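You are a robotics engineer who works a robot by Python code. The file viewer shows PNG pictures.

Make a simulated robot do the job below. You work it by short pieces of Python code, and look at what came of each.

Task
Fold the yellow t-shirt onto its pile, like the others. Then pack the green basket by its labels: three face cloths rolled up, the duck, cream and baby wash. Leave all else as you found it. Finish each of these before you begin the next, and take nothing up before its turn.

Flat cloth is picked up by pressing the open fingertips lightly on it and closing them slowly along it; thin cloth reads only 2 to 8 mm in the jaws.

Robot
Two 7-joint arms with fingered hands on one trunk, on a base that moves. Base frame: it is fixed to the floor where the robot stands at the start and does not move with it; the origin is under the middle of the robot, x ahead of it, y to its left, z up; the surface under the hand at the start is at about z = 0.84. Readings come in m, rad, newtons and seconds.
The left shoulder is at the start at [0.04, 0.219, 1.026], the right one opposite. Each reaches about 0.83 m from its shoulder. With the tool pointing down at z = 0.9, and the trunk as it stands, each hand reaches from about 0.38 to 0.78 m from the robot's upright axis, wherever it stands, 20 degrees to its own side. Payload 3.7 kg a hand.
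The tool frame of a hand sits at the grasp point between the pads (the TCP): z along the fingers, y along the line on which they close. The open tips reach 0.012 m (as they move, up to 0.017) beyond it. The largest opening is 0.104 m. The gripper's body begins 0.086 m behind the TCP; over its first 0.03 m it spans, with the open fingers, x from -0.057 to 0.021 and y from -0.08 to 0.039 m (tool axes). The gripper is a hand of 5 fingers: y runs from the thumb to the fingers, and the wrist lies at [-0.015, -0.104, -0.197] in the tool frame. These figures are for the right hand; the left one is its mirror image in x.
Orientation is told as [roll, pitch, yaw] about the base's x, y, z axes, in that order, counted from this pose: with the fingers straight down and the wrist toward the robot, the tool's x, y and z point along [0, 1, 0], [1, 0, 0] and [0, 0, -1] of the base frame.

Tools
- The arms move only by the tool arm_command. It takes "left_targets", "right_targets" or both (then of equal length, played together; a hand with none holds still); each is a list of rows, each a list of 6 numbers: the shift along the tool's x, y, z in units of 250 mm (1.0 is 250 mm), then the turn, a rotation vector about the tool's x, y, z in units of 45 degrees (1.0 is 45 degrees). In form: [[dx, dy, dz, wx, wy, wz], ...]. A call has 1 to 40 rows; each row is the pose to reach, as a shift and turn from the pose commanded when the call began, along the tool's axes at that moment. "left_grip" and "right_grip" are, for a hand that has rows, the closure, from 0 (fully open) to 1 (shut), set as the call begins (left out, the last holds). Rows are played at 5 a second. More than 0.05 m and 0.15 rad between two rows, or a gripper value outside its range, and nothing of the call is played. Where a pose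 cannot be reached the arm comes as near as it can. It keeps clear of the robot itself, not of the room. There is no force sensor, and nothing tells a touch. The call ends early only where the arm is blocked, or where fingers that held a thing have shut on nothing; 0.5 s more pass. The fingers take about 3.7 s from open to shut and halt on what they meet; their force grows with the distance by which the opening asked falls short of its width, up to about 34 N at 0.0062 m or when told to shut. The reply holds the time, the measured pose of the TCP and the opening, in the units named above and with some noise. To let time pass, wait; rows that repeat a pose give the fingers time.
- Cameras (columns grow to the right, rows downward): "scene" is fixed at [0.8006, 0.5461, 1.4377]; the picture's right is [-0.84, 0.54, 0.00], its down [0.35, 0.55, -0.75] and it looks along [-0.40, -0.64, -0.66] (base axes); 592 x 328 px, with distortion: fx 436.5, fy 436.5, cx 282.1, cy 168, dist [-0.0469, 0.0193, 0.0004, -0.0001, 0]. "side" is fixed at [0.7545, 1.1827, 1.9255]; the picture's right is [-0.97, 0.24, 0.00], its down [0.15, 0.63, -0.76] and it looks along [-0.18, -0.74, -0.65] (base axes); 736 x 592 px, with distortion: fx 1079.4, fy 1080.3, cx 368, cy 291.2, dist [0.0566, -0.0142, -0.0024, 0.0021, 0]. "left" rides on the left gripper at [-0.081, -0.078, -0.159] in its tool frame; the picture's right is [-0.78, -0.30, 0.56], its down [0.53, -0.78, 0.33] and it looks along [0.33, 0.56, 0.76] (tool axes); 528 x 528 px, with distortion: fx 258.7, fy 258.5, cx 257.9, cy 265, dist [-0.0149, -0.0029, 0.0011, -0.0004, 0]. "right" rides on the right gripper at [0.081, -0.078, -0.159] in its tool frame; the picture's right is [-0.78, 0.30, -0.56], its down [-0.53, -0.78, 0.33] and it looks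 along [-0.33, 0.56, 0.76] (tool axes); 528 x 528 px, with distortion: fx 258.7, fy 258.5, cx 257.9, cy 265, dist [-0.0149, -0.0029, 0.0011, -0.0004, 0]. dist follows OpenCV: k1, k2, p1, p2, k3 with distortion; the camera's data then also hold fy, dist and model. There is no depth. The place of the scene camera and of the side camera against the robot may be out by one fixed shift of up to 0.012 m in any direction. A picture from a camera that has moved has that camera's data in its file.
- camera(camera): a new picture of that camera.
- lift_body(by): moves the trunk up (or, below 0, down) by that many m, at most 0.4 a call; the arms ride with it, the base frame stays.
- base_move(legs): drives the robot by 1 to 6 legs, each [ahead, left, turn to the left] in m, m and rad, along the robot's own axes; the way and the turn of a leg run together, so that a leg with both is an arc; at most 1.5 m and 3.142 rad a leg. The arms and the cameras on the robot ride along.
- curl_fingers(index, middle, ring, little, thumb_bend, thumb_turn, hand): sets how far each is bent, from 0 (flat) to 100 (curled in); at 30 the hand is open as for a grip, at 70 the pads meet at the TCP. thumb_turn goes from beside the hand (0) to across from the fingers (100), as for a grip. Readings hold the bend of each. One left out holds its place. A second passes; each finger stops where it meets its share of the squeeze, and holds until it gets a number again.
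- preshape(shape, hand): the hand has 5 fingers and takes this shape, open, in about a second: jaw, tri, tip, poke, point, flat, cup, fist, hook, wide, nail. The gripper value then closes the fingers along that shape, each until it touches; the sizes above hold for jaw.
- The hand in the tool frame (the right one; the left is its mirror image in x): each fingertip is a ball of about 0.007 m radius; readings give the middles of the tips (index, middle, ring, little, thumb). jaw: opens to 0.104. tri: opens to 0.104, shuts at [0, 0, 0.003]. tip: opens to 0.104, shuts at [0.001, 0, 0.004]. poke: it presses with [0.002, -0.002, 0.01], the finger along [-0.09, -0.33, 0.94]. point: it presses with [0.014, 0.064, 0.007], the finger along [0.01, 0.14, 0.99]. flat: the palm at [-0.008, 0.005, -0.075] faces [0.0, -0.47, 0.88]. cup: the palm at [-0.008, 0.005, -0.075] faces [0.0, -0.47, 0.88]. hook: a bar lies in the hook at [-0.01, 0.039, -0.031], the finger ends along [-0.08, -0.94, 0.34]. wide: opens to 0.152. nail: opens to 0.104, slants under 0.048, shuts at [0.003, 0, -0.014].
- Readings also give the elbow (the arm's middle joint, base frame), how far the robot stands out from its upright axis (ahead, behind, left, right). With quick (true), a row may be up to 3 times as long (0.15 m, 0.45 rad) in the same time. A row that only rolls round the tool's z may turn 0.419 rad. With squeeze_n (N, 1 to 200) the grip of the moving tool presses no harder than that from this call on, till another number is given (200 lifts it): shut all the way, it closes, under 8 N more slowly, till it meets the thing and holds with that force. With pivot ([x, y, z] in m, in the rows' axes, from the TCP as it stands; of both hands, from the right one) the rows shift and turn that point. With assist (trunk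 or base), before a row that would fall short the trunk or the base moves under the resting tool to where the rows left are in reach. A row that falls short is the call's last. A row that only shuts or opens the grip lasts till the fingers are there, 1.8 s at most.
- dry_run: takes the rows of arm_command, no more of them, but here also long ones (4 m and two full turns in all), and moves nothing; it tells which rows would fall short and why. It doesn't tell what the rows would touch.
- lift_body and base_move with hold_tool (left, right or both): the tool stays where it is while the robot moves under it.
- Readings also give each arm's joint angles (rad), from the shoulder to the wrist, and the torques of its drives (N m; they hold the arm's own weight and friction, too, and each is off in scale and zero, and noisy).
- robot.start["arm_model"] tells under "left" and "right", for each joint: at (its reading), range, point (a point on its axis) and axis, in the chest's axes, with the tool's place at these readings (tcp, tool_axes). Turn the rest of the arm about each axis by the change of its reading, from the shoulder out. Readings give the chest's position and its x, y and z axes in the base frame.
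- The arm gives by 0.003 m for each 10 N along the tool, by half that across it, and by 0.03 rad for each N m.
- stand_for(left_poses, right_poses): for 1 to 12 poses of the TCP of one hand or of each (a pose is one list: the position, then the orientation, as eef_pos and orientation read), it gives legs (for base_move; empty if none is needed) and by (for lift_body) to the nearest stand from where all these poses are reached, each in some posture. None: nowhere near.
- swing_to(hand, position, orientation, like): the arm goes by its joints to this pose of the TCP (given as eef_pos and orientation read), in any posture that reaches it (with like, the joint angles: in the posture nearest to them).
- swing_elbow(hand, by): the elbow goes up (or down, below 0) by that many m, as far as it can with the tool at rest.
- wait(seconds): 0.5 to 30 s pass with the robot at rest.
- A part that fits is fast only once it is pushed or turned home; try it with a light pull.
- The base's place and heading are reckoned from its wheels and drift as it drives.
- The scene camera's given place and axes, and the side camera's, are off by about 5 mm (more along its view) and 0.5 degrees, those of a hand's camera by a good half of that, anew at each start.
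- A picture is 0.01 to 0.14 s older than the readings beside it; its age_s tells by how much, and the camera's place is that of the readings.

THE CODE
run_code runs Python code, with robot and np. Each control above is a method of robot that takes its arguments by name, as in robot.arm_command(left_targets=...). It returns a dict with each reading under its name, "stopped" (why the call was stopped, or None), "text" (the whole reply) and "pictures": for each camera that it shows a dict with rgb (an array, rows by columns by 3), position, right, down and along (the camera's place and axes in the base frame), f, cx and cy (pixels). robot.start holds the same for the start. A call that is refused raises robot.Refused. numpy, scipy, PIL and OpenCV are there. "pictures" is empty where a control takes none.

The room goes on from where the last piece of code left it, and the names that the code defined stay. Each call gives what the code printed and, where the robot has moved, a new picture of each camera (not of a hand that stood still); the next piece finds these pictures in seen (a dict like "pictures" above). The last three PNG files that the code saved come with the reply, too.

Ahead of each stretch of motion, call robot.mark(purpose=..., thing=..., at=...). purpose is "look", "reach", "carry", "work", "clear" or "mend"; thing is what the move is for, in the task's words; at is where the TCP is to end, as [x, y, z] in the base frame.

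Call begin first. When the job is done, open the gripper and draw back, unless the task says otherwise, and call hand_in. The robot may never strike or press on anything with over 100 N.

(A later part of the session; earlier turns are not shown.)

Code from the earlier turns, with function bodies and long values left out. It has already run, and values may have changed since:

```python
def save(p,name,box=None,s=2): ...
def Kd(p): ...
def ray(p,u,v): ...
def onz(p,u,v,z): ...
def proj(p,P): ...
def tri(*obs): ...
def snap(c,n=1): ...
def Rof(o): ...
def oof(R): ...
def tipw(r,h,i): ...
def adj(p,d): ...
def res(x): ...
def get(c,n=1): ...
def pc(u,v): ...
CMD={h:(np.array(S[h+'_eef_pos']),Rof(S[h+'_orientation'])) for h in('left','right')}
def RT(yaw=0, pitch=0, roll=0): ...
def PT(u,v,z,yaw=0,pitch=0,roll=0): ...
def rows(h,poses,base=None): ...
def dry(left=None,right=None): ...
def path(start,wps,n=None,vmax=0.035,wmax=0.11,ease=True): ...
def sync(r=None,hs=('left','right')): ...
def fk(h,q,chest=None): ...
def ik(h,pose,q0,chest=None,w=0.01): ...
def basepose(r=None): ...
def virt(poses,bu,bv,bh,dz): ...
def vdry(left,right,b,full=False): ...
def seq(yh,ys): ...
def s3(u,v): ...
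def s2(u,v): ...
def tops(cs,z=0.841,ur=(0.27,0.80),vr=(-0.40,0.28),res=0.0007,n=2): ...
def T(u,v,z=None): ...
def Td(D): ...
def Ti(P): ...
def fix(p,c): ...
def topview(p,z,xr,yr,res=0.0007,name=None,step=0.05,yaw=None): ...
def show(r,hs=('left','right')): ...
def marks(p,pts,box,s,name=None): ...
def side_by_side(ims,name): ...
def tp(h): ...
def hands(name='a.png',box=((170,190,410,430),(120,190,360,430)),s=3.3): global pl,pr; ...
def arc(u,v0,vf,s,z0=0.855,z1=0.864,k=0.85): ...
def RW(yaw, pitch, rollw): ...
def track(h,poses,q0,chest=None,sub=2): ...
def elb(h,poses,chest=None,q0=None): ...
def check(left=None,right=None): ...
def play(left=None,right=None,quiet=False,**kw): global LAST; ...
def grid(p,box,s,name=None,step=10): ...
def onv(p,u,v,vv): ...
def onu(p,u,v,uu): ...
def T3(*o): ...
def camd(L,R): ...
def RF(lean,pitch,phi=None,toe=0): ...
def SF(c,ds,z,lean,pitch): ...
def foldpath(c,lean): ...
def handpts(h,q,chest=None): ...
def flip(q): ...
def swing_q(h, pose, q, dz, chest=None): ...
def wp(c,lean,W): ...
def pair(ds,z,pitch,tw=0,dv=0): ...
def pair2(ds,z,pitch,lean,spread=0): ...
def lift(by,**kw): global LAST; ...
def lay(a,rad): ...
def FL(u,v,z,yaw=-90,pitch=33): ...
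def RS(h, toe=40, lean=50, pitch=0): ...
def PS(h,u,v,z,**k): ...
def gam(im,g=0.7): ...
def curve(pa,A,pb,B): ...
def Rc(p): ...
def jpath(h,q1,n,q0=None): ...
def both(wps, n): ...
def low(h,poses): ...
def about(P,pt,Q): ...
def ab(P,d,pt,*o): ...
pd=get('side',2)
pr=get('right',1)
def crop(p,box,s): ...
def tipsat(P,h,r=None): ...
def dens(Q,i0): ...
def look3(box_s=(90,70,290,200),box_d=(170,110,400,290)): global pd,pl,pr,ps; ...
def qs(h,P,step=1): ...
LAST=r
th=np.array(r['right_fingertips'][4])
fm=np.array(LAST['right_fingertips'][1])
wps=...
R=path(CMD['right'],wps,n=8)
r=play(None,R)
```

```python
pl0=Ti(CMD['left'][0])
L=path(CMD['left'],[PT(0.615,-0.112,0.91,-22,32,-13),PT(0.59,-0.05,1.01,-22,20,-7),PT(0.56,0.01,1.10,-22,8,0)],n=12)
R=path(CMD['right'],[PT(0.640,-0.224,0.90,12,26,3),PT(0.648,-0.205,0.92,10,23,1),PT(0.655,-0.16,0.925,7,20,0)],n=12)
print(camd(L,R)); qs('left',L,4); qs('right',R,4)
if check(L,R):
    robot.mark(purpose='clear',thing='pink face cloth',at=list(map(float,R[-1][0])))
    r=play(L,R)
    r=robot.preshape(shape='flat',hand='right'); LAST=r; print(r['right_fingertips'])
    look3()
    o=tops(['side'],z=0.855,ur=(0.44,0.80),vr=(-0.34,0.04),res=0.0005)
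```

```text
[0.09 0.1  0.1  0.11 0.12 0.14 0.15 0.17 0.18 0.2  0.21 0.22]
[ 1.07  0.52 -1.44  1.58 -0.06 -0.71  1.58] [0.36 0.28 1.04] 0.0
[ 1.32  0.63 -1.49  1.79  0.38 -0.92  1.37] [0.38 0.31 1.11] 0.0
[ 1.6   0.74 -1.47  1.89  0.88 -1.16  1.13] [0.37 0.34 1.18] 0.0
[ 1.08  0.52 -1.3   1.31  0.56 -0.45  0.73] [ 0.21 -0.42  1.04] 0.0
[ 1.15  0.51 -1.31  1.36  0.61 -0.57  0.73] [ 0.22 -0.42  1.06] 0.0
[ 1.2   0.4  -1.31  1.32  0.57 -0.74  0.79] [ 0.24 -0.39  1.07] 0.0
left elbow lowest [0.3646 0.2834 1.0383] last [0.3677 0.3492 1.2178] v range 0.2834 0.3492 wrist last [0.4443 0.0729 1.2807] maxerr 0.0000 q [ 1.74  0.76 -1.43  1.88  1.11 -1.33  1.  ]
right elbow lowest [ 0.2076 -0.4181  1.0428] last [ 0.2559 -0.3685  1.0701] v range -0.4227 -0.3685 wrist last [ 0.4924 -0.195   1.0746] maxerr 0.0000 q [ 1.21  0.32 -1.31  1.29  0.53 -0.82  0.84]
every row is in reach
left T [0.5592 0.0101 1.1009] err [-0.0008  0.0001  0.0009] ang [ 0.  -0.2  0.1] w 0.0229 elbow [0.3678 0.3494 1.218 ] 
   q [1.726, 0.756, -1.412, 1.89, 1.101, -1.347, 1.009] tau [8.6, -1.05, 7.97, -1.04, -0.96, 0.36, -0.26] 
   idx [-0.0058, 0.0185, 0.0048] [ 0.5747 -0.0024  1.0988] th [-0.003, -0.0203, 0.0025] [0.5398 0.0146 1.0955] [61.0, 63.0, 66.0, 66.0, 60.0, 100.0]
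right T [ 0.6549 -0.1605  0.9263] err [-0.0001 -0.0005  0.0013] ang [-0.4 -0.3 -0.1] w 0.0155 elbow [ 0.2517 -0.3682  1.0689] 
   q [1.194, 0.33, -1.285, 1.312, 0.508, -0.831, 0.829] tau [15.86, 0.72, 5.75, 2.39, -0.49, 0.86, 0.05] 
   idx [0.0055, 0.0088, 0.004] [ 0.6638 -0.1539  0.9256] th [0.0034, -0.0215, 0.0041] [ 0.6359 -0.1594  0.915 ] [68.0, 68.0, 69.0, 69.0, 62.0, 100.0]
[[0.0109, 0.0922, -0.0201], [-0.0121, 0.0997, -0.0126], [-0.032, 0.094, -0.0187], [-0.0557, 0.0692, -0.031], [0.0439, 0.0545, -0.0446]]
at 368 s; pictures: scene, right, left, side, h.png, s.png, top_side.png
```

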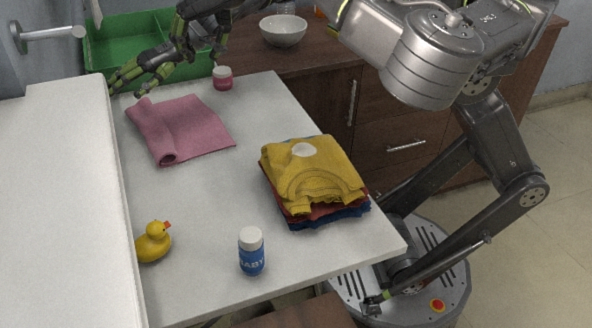

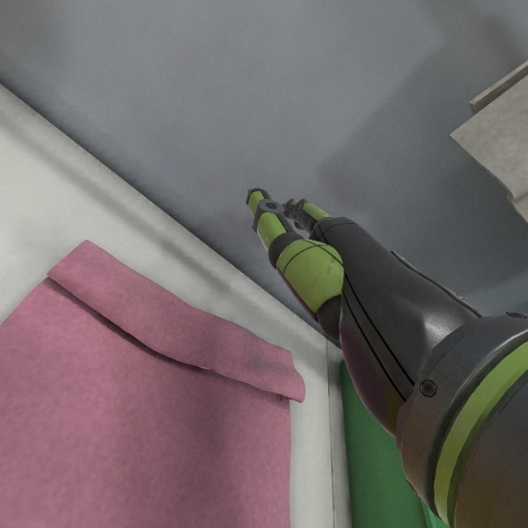

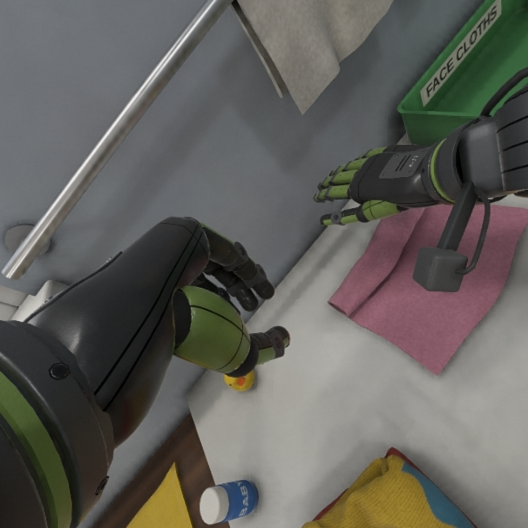

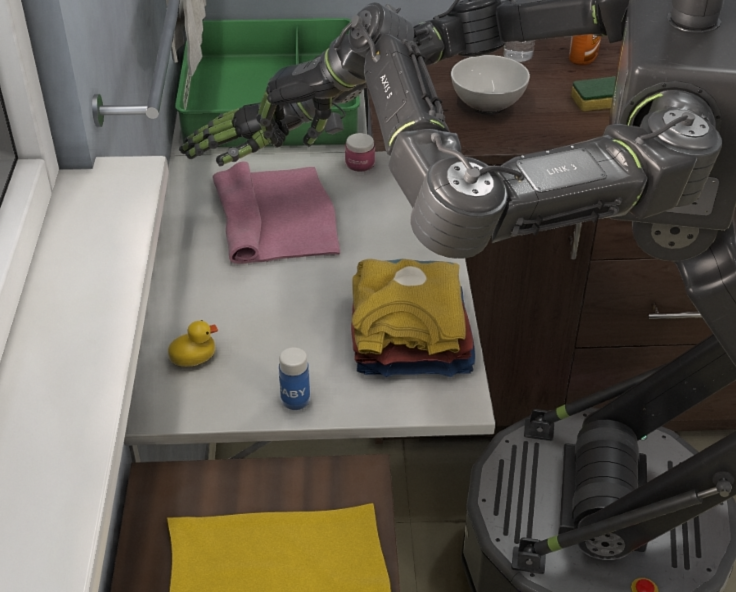

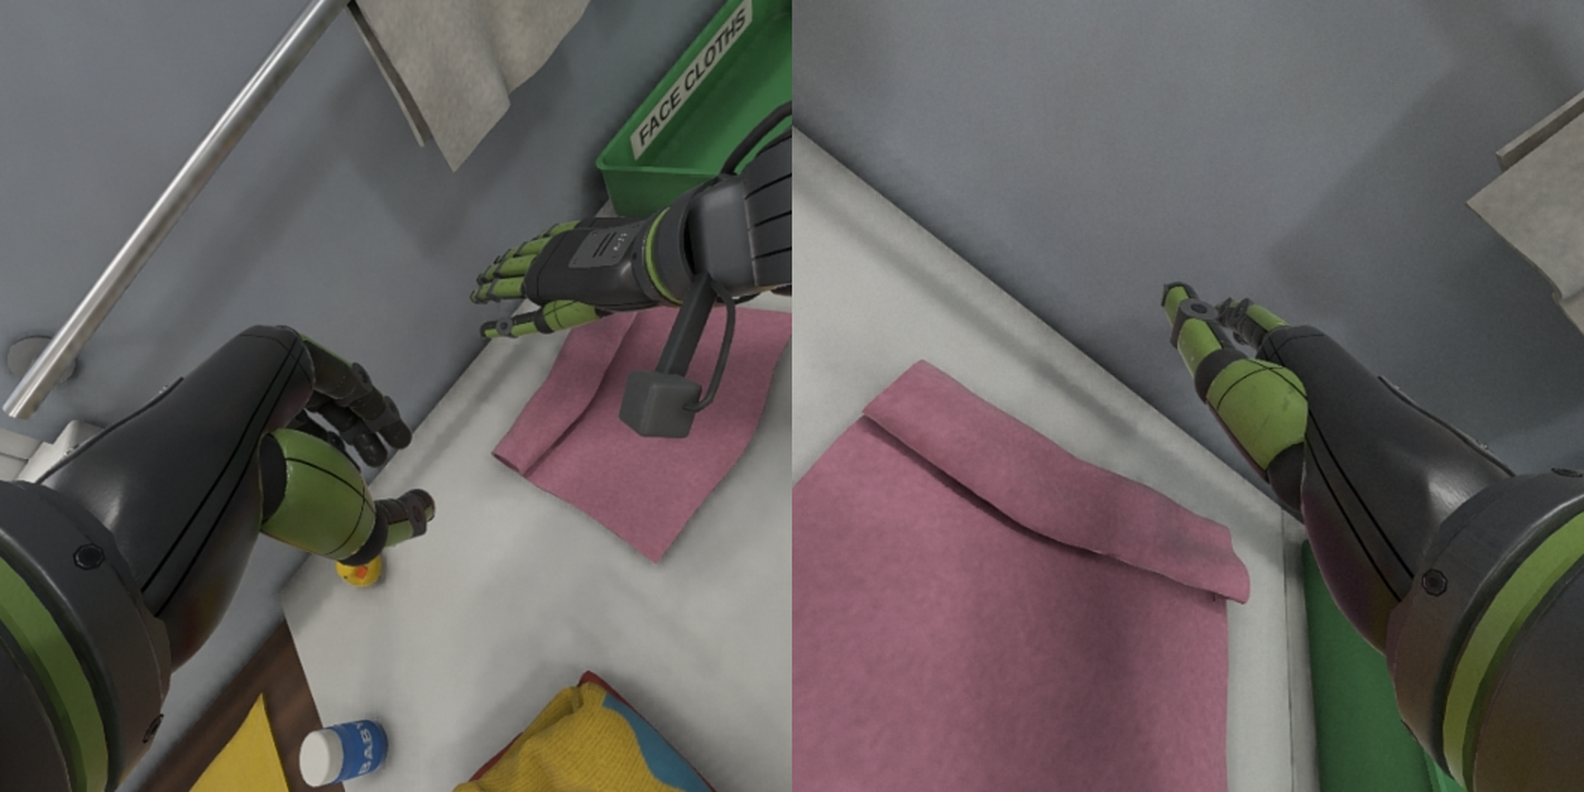

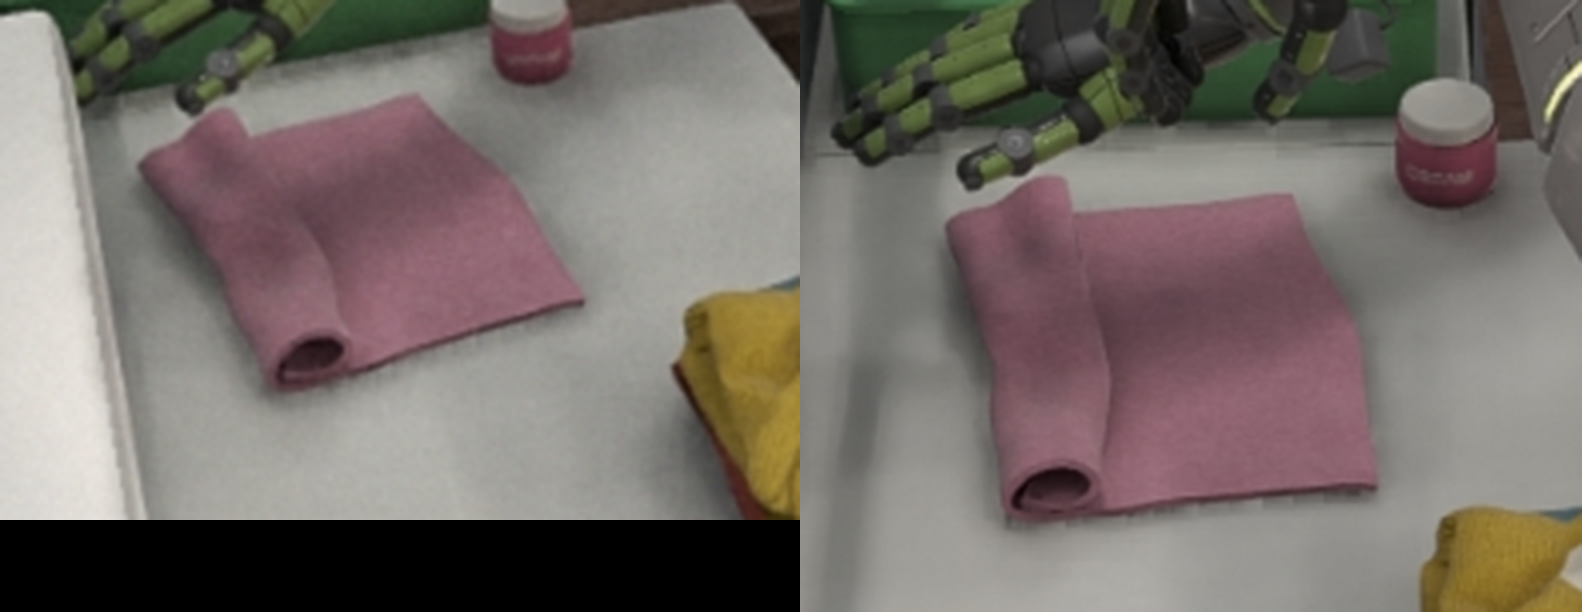

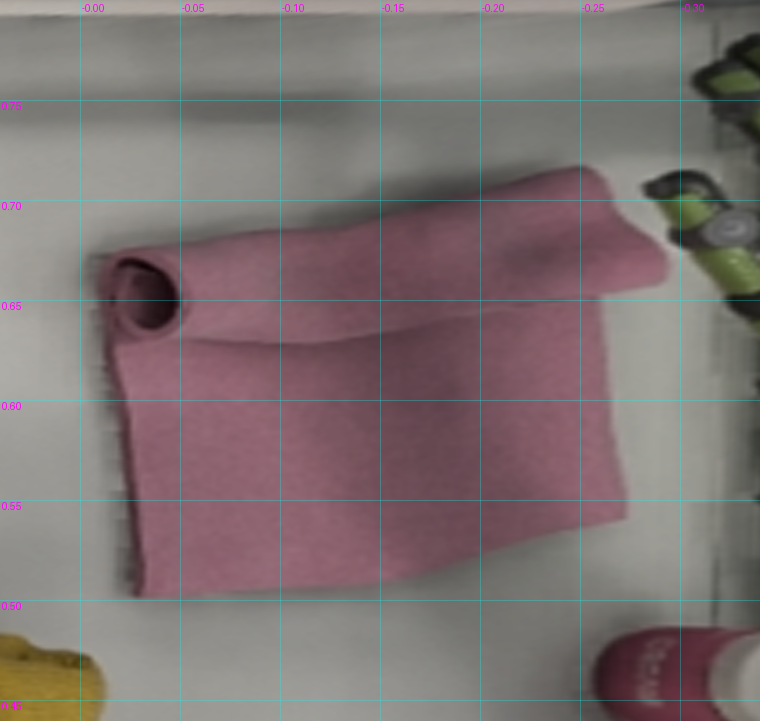

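```python
def FC(u,v,z,a,yaw=7,pitch=22):
    return about(T(u,v,z),np.array([-0.007,0.88*a+0.028,0.47*a-0.0524]),RT(yaw,pitch,0))
def stroke(u0,v0,a0,s0,s1,z0,z1,n,yaw=7,pitch=22):
    c,s_=np.cos(np.radians(yaw)),np.sin(np.radians(yaw)); out=[]
    for k in np.arange(1,n+1)/n:
        s=s0+(s1-s0)*k; out.append(FC(u0-s*c,v0-s*s_,z0+(z1-z0)*k,a0+s,yaw,pitch))
    return out
R=path(CMD['right'],[FC(0.666,-0.15,0.90,-0.012),FC(0.665,-0.15,0.864,-0.012)],n=7)+stroke(0.665,-0.15,-0.012,0,0.04,0.864,0.866,7)
qs('right',R,3); print(camd([CMD['left']]*len(R),R))
print(tipsat(R[6],'right').round(3))
if check(None,R):
    robot.mark(purpose='work',thing='pink face cloth',at=list(map(float,R[-1][0])))
    r=play(None,R)
    look3()
```

```text
[ 1.17  0.29 -1.29  1.25  0.49 -0.79  0.83] [ 0.26 -0.36  1.06] 0.0
[ 1.09  0.21 -1.31  1.09  0.35 -0.65  0.89] [ 0.26 -0.33  1.03] 0.0
[ 1.01  0.16 -1.3   0.95  0.24 -0.53  0.94] [ 0.25 -0.31  1.01] 0.0
[ 0.95  0.27 -1.28  1.18  0.17 -0.64  0.99] [ 0.23 -0.34  1.  ] 0.0
[ 0.9   0.36 -1.27  1.38  0.12 -0.72  1.03] [ 0.21 -0.37  0.99] 0.0
[0.24 0.25 0.27 0.29 0.31 0.33 0.34 0.34 0.33 0.33 0.33 0.33 0.33 0.32]
[[ 0.746 -0.122  0.857]
 [ 0.758 -0.144  0.853]
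 [ 0.753 -0.164  0.856]
 [ 0.729 -0.191  0.858]
 [ 0.698 -0.095  0.865]]
right elbow lowest [ 0.1996 -0.3747  0.989 ] last [ 0.1996 -0.3747  0.989 ] v range -0.3747 -0.3126 wrist last [ 0.4229 -0.1877  0.9536] maxerr 0.0000 q [ 0.88  0.39 -1.27  1.43  0.11 -0.75  1.04]
every row is in reach
right T [ 0.5912 -0.1525  0.8114] err [ 0.0006 -0.0004  0.0015] ang [-0.1 -0.3 -0.1] w 0.0958 elbow [ 0.1973 -0.3766  0.9891] 
   q [0.887, 0.396, -1.272, 1.452, 0.106, -0.757, 1.047] tau [14.56, 0.74, 4.94, 3.33, -0.54, 0.69, 0.05] 
   idx [0.0108, 0.0957, -0.0256] [ 0.6682 -0.1322  0.8714] th [0.0396, 0.0564, -0.0471] [ 0.6205 -0.109   0.8763] [1.0, 0.0, 0.0, 0.0, 70.0, 0.0]
at 371 s; pictures: scene, right, side, h.png, s.png
```

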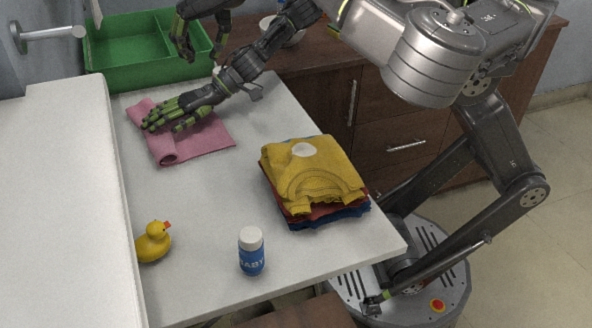

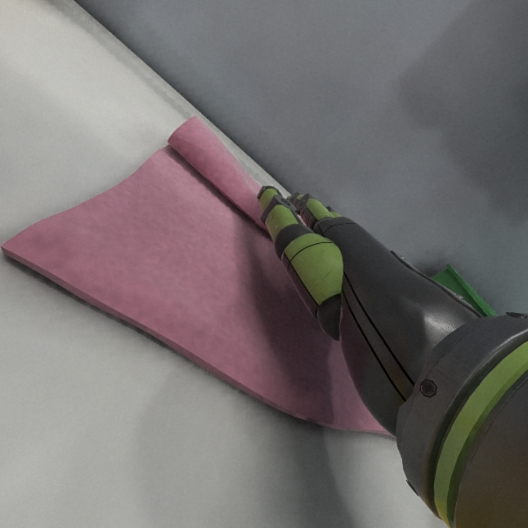

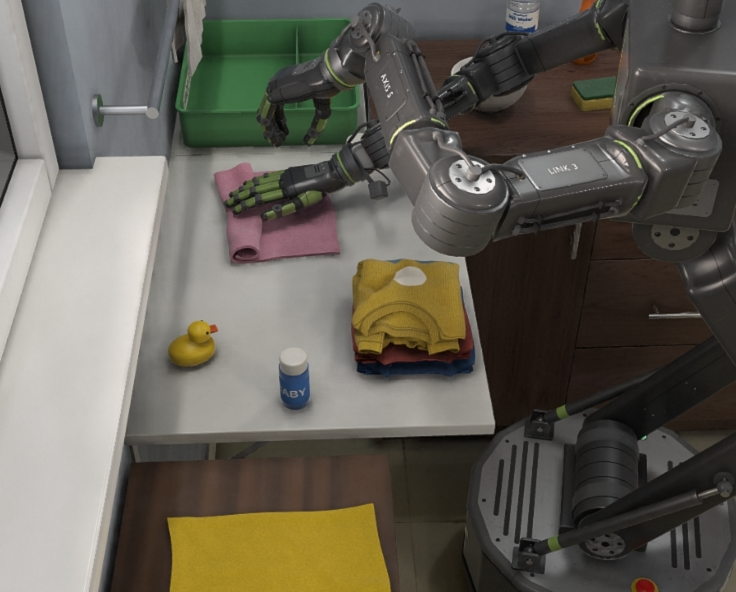

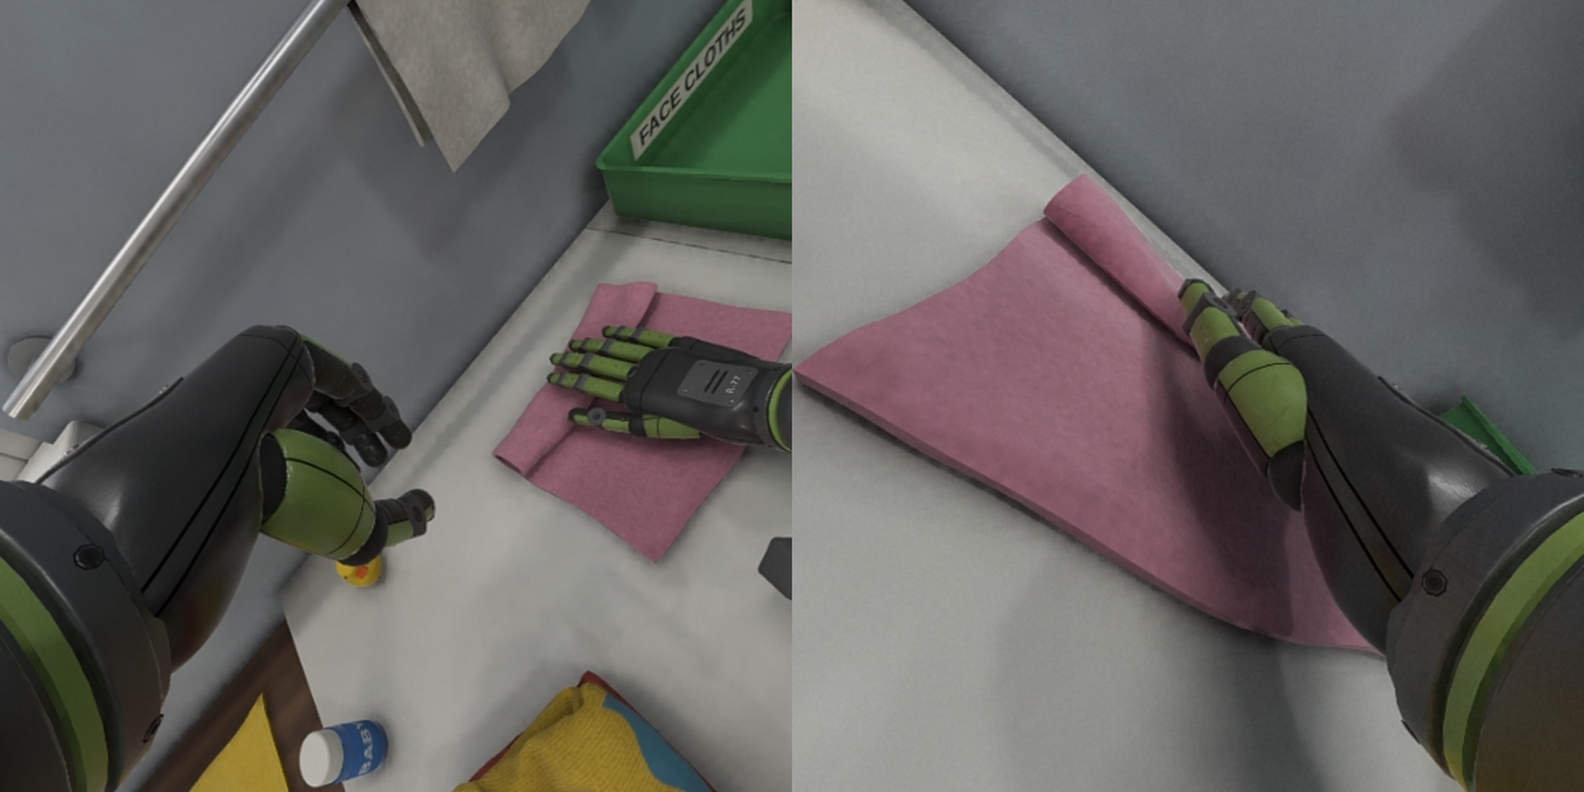

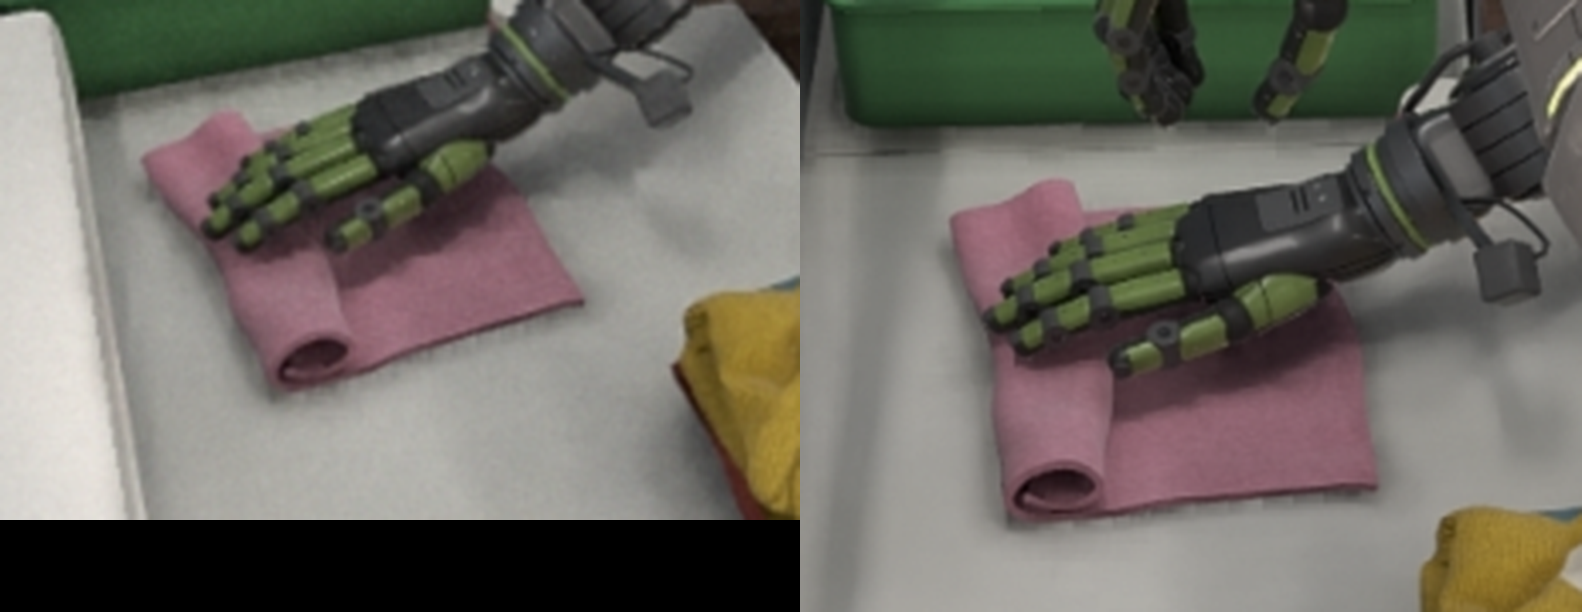

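```python
side_by_side([grid(pr,(150,100,330,270),4.5),grid(pd,(205,150,305,275),6)],'a.png')
for px in [(192,116),(205,126),(220,143),(235,160),(250,177),(257,185)]:
    print(px,Ti(onu(pr,*px,0.65)) if True else None)
print(tipsat((np.array(LAST['right_eef_pos']),Rof(LAST['right_orientation'])),'right').round(4))
```

```text
(192, 116) [0.6444 0.0908 0.8721]
(205, 126) [0.6465 0.08   0.8729]
(220, 143) [0.6493 0.0651 0.8709]
(235, 160) [0.6523 0.0496 0.8688]
(250, 177) [0.6554 0.0333 0.8667]
(257, 185) [0.6569 0.0254 0.8656]
[[ 0.6682 -0.1322  0.8714]
 [ 0.683  -0.1529  0.87  ]
 [ 0.6742 -0.1741  0.8707]
 [ 0.6537 -0.2003  0.874 ]
 [ 0.6205 -0.109   0.8763]]
at 371 s; pictures: a.png
```

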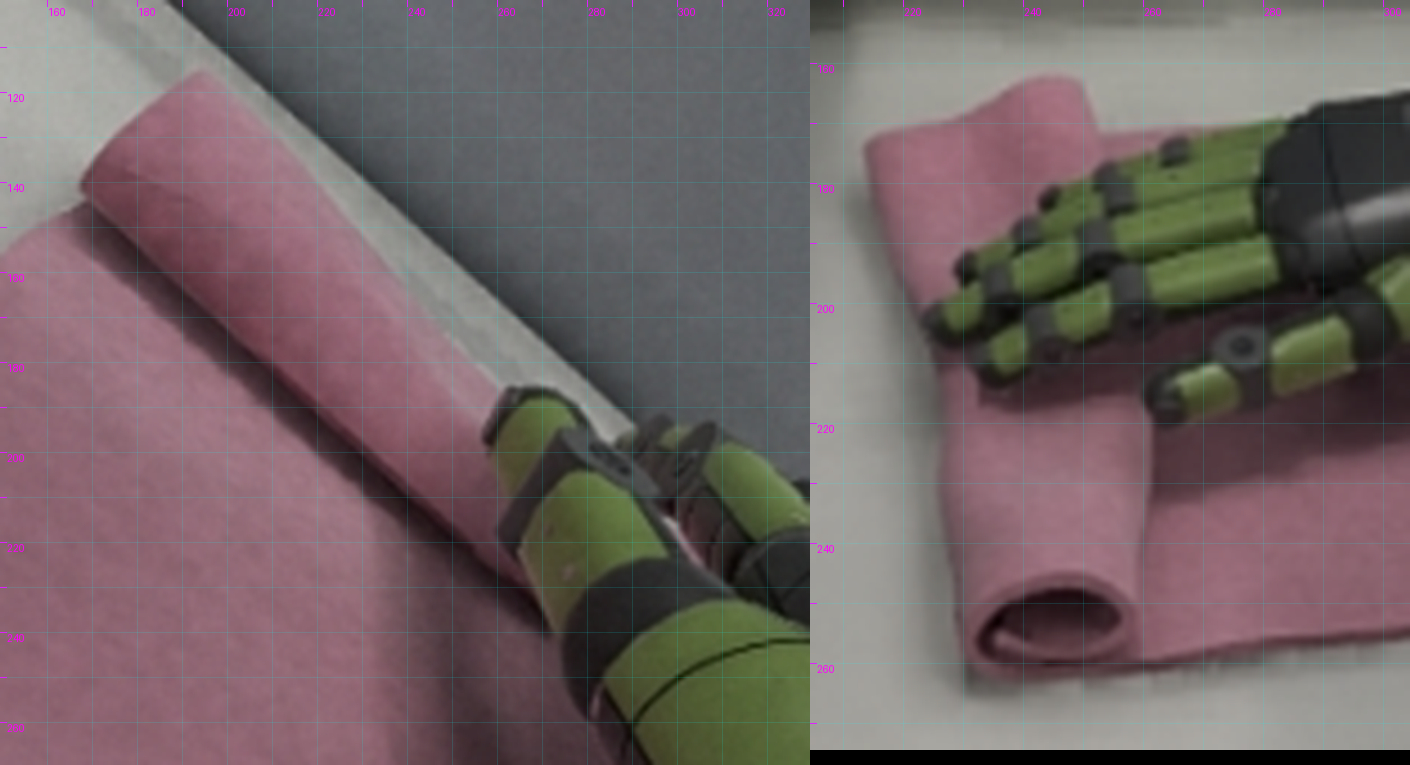

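```python
P0,Q0=CMD['right']; d=T(-np.cos(np.radians(7)),-np.sin(np.radians(7)),0)-T(0,0,0)
R=[(P0+[0,0,-0.004],Q0),(P0+d*0.002+[0,0,-0.007],Q0)]+[(P0+d*k+[0,0,-0.007],Q0) for k in (0.008,0.016,0.024,0.032,0.038)]
robot.mark(purpose='work',thing='pink face cloth',at=list(map(float,R[-1][0])))
r=play(None,R)
look3()
```

```text
right T [ 0.5533 -0.1571  0.8043] err [ 0.0005 -0.0004  0.0014] ang [-0.1 -0.3 -0.1] w 0.0958 elbow [ 0.1735 -0.3952  0.9809] 
   q [0.819, 0.476, -1.278, 1.602, 0.033, -0.813, 1.101] tau [12.55, 1.61, 5.14, 3.31, -0.55, 0.64, 0.05] 
   idx [0.0108, 0.0957, -0.0256] [ 0.6303 -0.1368  0.8643] th [0.0396, 0.0564, -0.0471] [ 0.5826 -0.1136  0.8692] [1.0, 0.0, 0.0, 0.0, 70.0, 0.0]
at 373 s; pictures: scene, right, side, h.png, s.png
```

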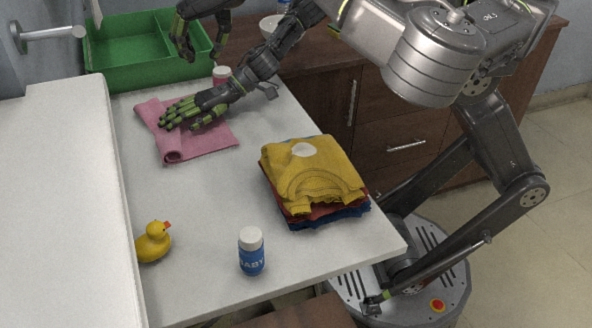

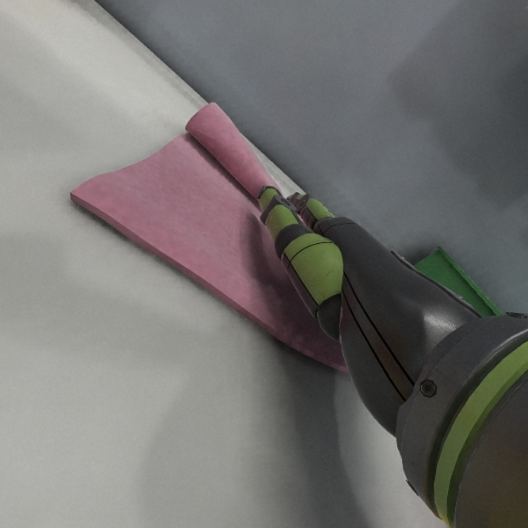

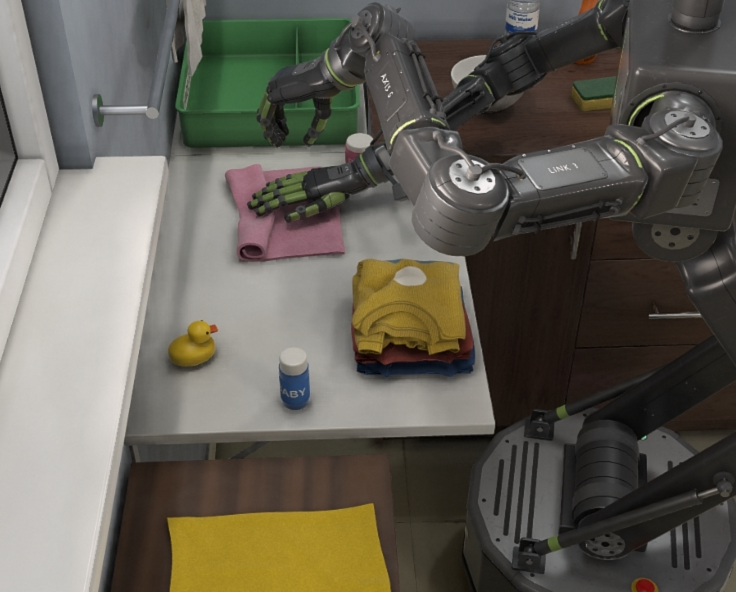

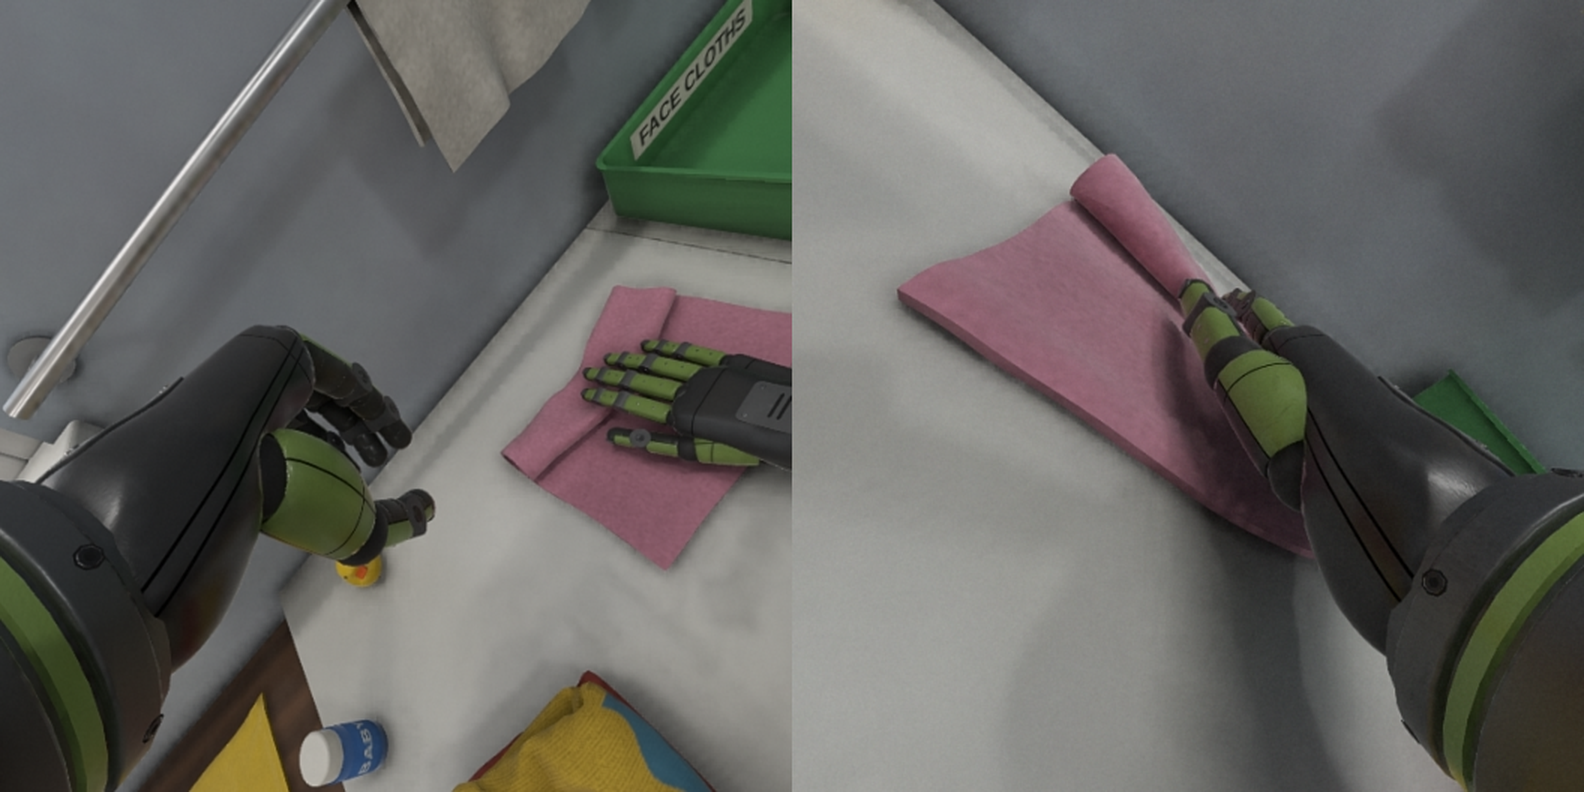

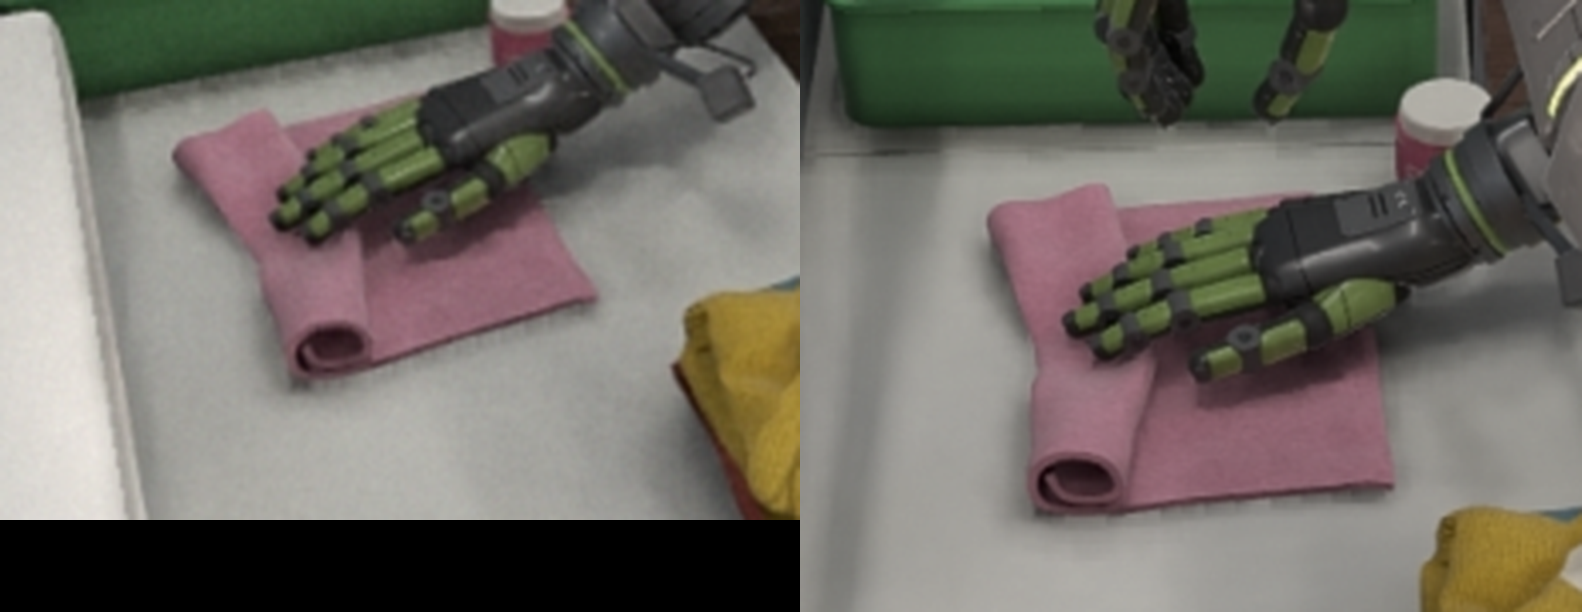

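```python
def strk(u0,v0,a0,S,zs,n,yaw=7,pitch=24.5):
    c,s_=np.cos(np.radians(yaw)),np.sin(np.radians(yaw)); out=[]
    k=np.arange(1,n+1)/n; k=k-0.3*np.sin(2*np.pi*k)/(2*np.pi)
    for s in k*S:
        out.append(FC(u0-s*c,v0-s*s_,np.interp(s,*zs),a0+s,yaw,pitch))
    return out
P0,Q0=CMD['right']
R=path(CMD['right'],[(P0+[0.004,0,0.022],Q0),FC(0.622,-0.157,0.888,0.0,7,24),FC(0.637,-0.155,0.876,0.0,7,24.5),FC(0.637,-0.155,0.857,0.0,7,24.5)],n=9)+strk(0.637,-0.155,0.0,0.075,([0,0.01,0.04,0.075],[0.857,0.857,0.8615,0.8625]),14)
qs('right',R,4)
if check(None,R):
    robot.mark(purpose='work',thing='pink face cloth',at=list(map(float,R[-1][0])))
    r=play(None,R)
    look3()
```

```text
[ 0.85  0.48 -1.28  1.62  0.08 -0.83  1.08] [ 0.18 -0.4   0.99] 0.0
[ 0.92  0.38 -1.28  1.43  0.12 -0.75  1.04] [ 0.21 -0.38  1.  ] 0.0
[ 0.91  0.28 -1.27  1.19  0.06 -0.6   1.06] [ 0.22 -0.34  0.99] 0.0
[ 0.85  0.37 -1.26  1.39  0.02 -0.69  1.09] [ 0.2  -0.37  0.98] 0.0
[ 0.77  0.49 -1.25  1.64 -0.04 -0.8   1.12] [ 0.16 -0.4   0.97] 0.0
[ 0.69  0.59 -1.24  1.82 -0.1  -0.87  1.16] [ 0.13 -0.42  0.97] 0.0
right elbow lowest [ 0.1211 -0.4264  0.9672] last [ 0.1211 -0.4264  0.9672] v range -0.4264 -0.3449 wrist last [ 0.3101 -0.2031  0.944 ] maxerr 0.0001 q [ 0.67  0.62 -1.24  1.87 -0.12 -0.89  1.17]
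every row is in reach
right T [ 0.4839 -0.1676  0.8091] err [-0.     -0.0008  0.0012] ang [-0.1 -0.2 -0.1] w 0.0958 elbow [ 0.1185 -0.4273  0.9678] 
   q [0.665, 0.628, -1.239, 1.885, -0.122, -0.892, 1.168] tau [10.64, 1.92, 4.53, 3.99, -0.71, 0.63, 0.05] 
   idx [0.0108, 0.0957, -0.0256] [ 0.5582 -0.1476  0.8723] th [0.0396, 0.0564, -0.0471] [ 0.5104 -0.1244  0.8754] [1.0, 0.0, 0.0, 0.0, 70.0, 0.0]
at 378 s; pictures: scene, right, side, h.png, s.png
```

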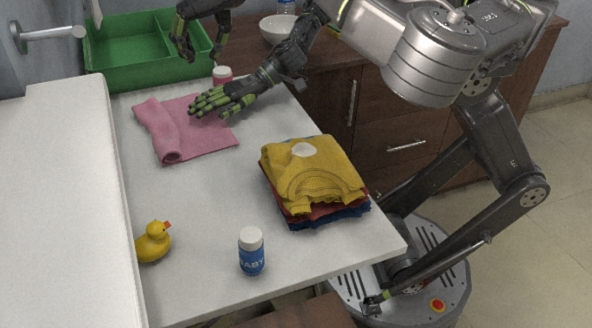

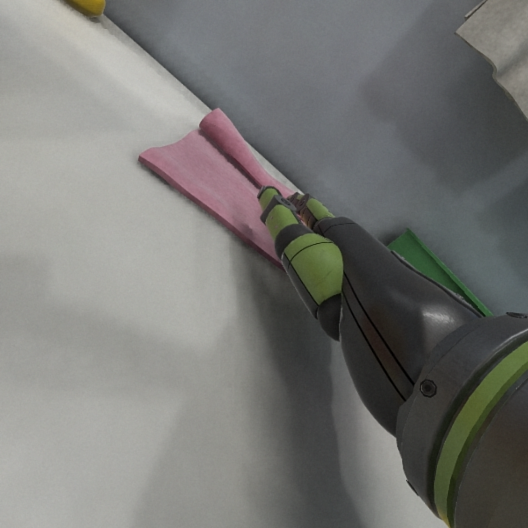

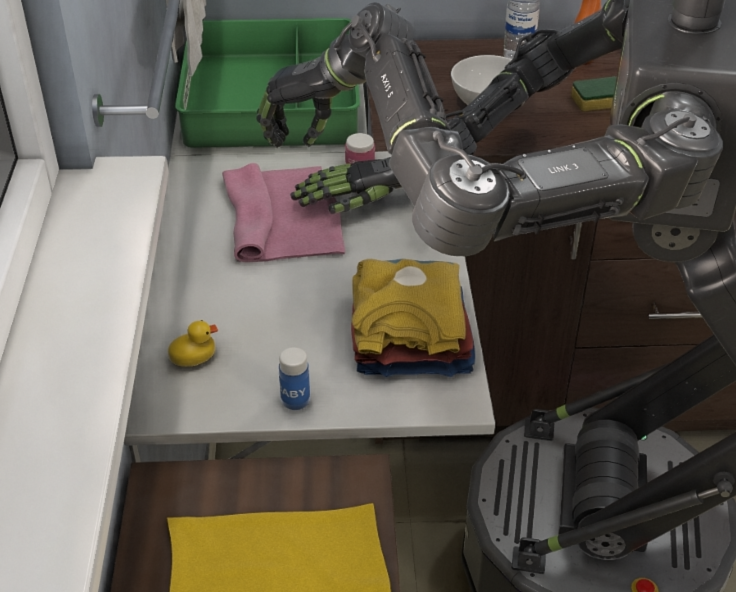

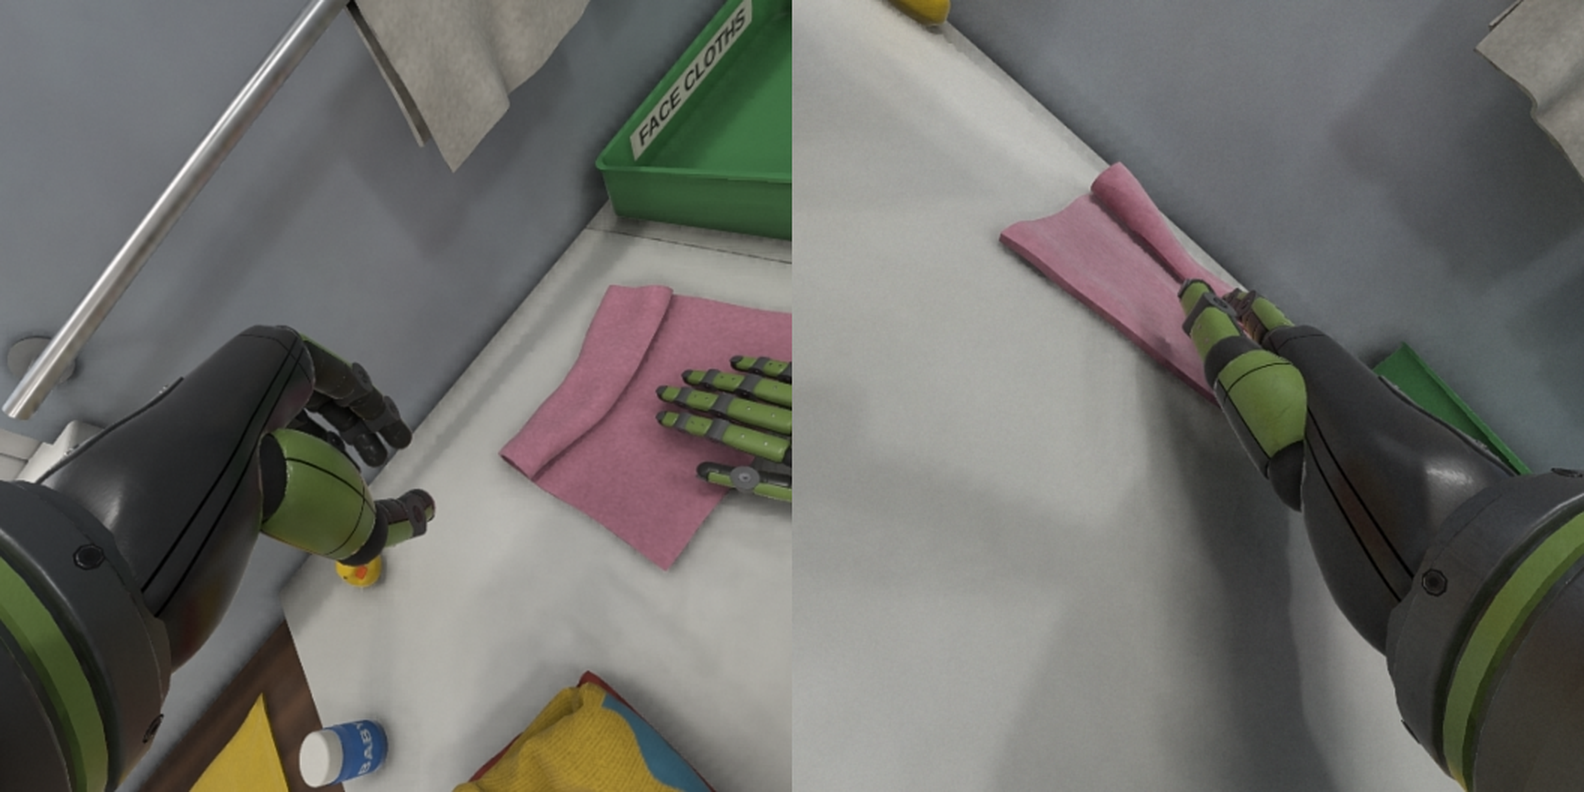

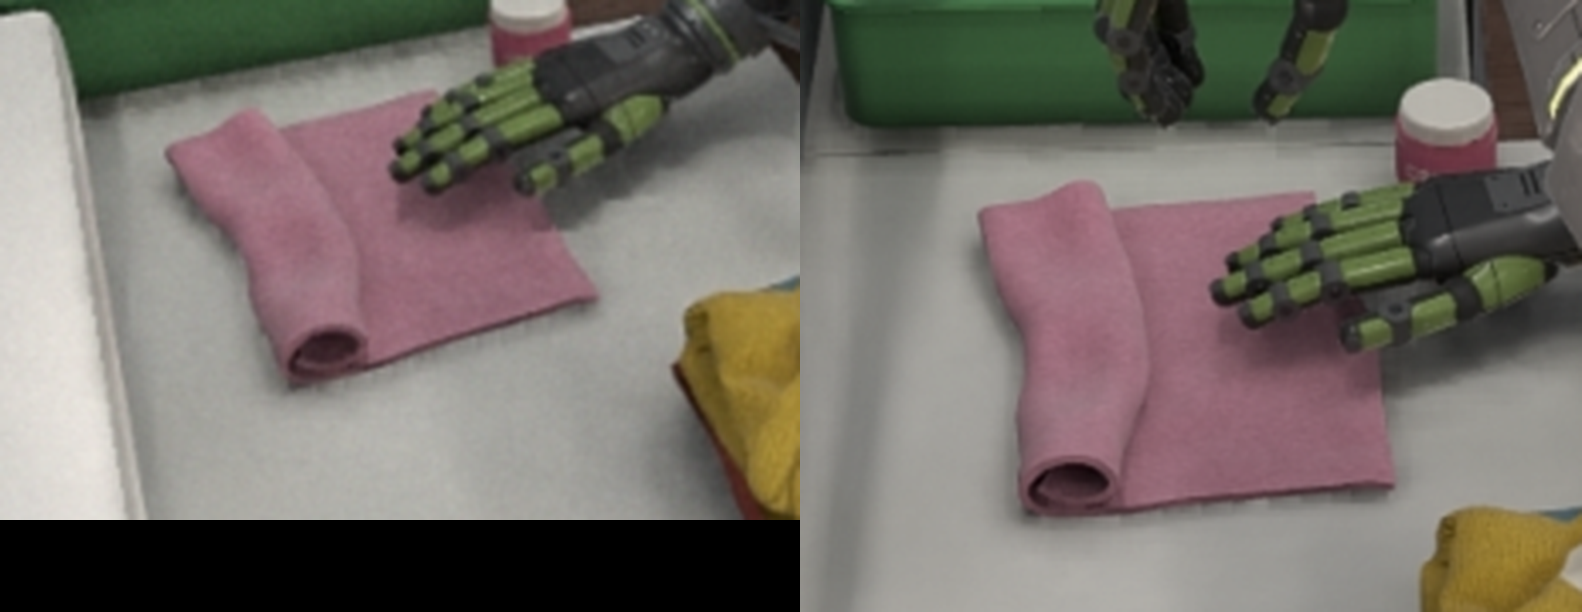

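```python
o=tops(['side'],z=0.85,ur=(0.44,0.80),vr=(-0.34,0.04),res=0.0005)
R=path(CMD['right'],[PT(0.53,-0.16,0.86,7,20,0),PT(0.60,-0.14,0.905,8,10,3),PT(0.622,-0.131,0.905,8,3,5)],n=9)
qs('right',R,4); print(camd([CMD['left']]*len(R),R))
if check(None,R):
    robot.mark(purpose='reach',thing='pink face cloth',at=list(map(float,T(0.62,-0.13,0.86))))
    r=play(None,R)
    r=robot.curl_fingers(hand='right',index=28,middle=28,ring=28,little=30,thumb_bend=60,thumb_turn=100); LAST=r
    print(r['right_fingertips'],r['right_bend'])
```

```text
[ 0.73  0.61 -1.24  1.87 -0.03 -0.92  1.12] [ 0.13 -0.43  0.98] 0.0
[ 1.03  0.46 -1.24  1.65  0.44 -1.01  0.9 ] [ 0.21 -0.4   1.03] 0.0
[ 1.22  0.22 -1.22  1.18  0.85 -1.03  0.6 ] [ 0.27 -0.34  1.07] 0.0
[0.33 0.31 0.29 0.26 0.23 0.21 0.21 0.21 0.21]
right elbow lowest [ 0.1347 -0.426   0.9752] last [ 0.2689 -0.3402  1.073 ] v range -0.426 -0.3402 wrist last [ 0.513  -0.1787  1.0944] maxerr 0.0000 q [ 1.22  0.22 -1.22  1.18  0.85 -1.03  0.6 ]
every row is in reach
right T [ 0.6217 -0.1315  0.9061] err [-0.0003 -0.0005  0.0011] ang [-0.3 -0.2 -0.1] w 0.0958 elbow [ 0.2674 -0.3428  1.073 ] 
   q [1.222, 0.237, -1.223, 1.203, 0.845, -1.038, 0.618] tau [17.1, -0.76, 5.36, 2.22, -0.28, 0.9, 0.02] 
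   idx [0.0108, 0.0957, -0.0256] [ 0.7137 -0.11    0.9378] th [0.0396, 0.0564, -0.0471] [ 0.6698 -0.0889  0.9594] [1.0, 0.0, 0.0, 0.0, 70.0, 0.0]
[[0.0064, 0.0663, -0.0008], [-0.0113, 0.069, 0.0039], [-0.0284, 0.0633, -0.001], [-0.0467, 0.057, -0.0189], [0.0769, 0.0028, -0.0308]] [23.0, 24.0, 28.0, 30.0, 68.0, 28.0]
at 382 s; pictures: scene, right, side, top_side.png
```

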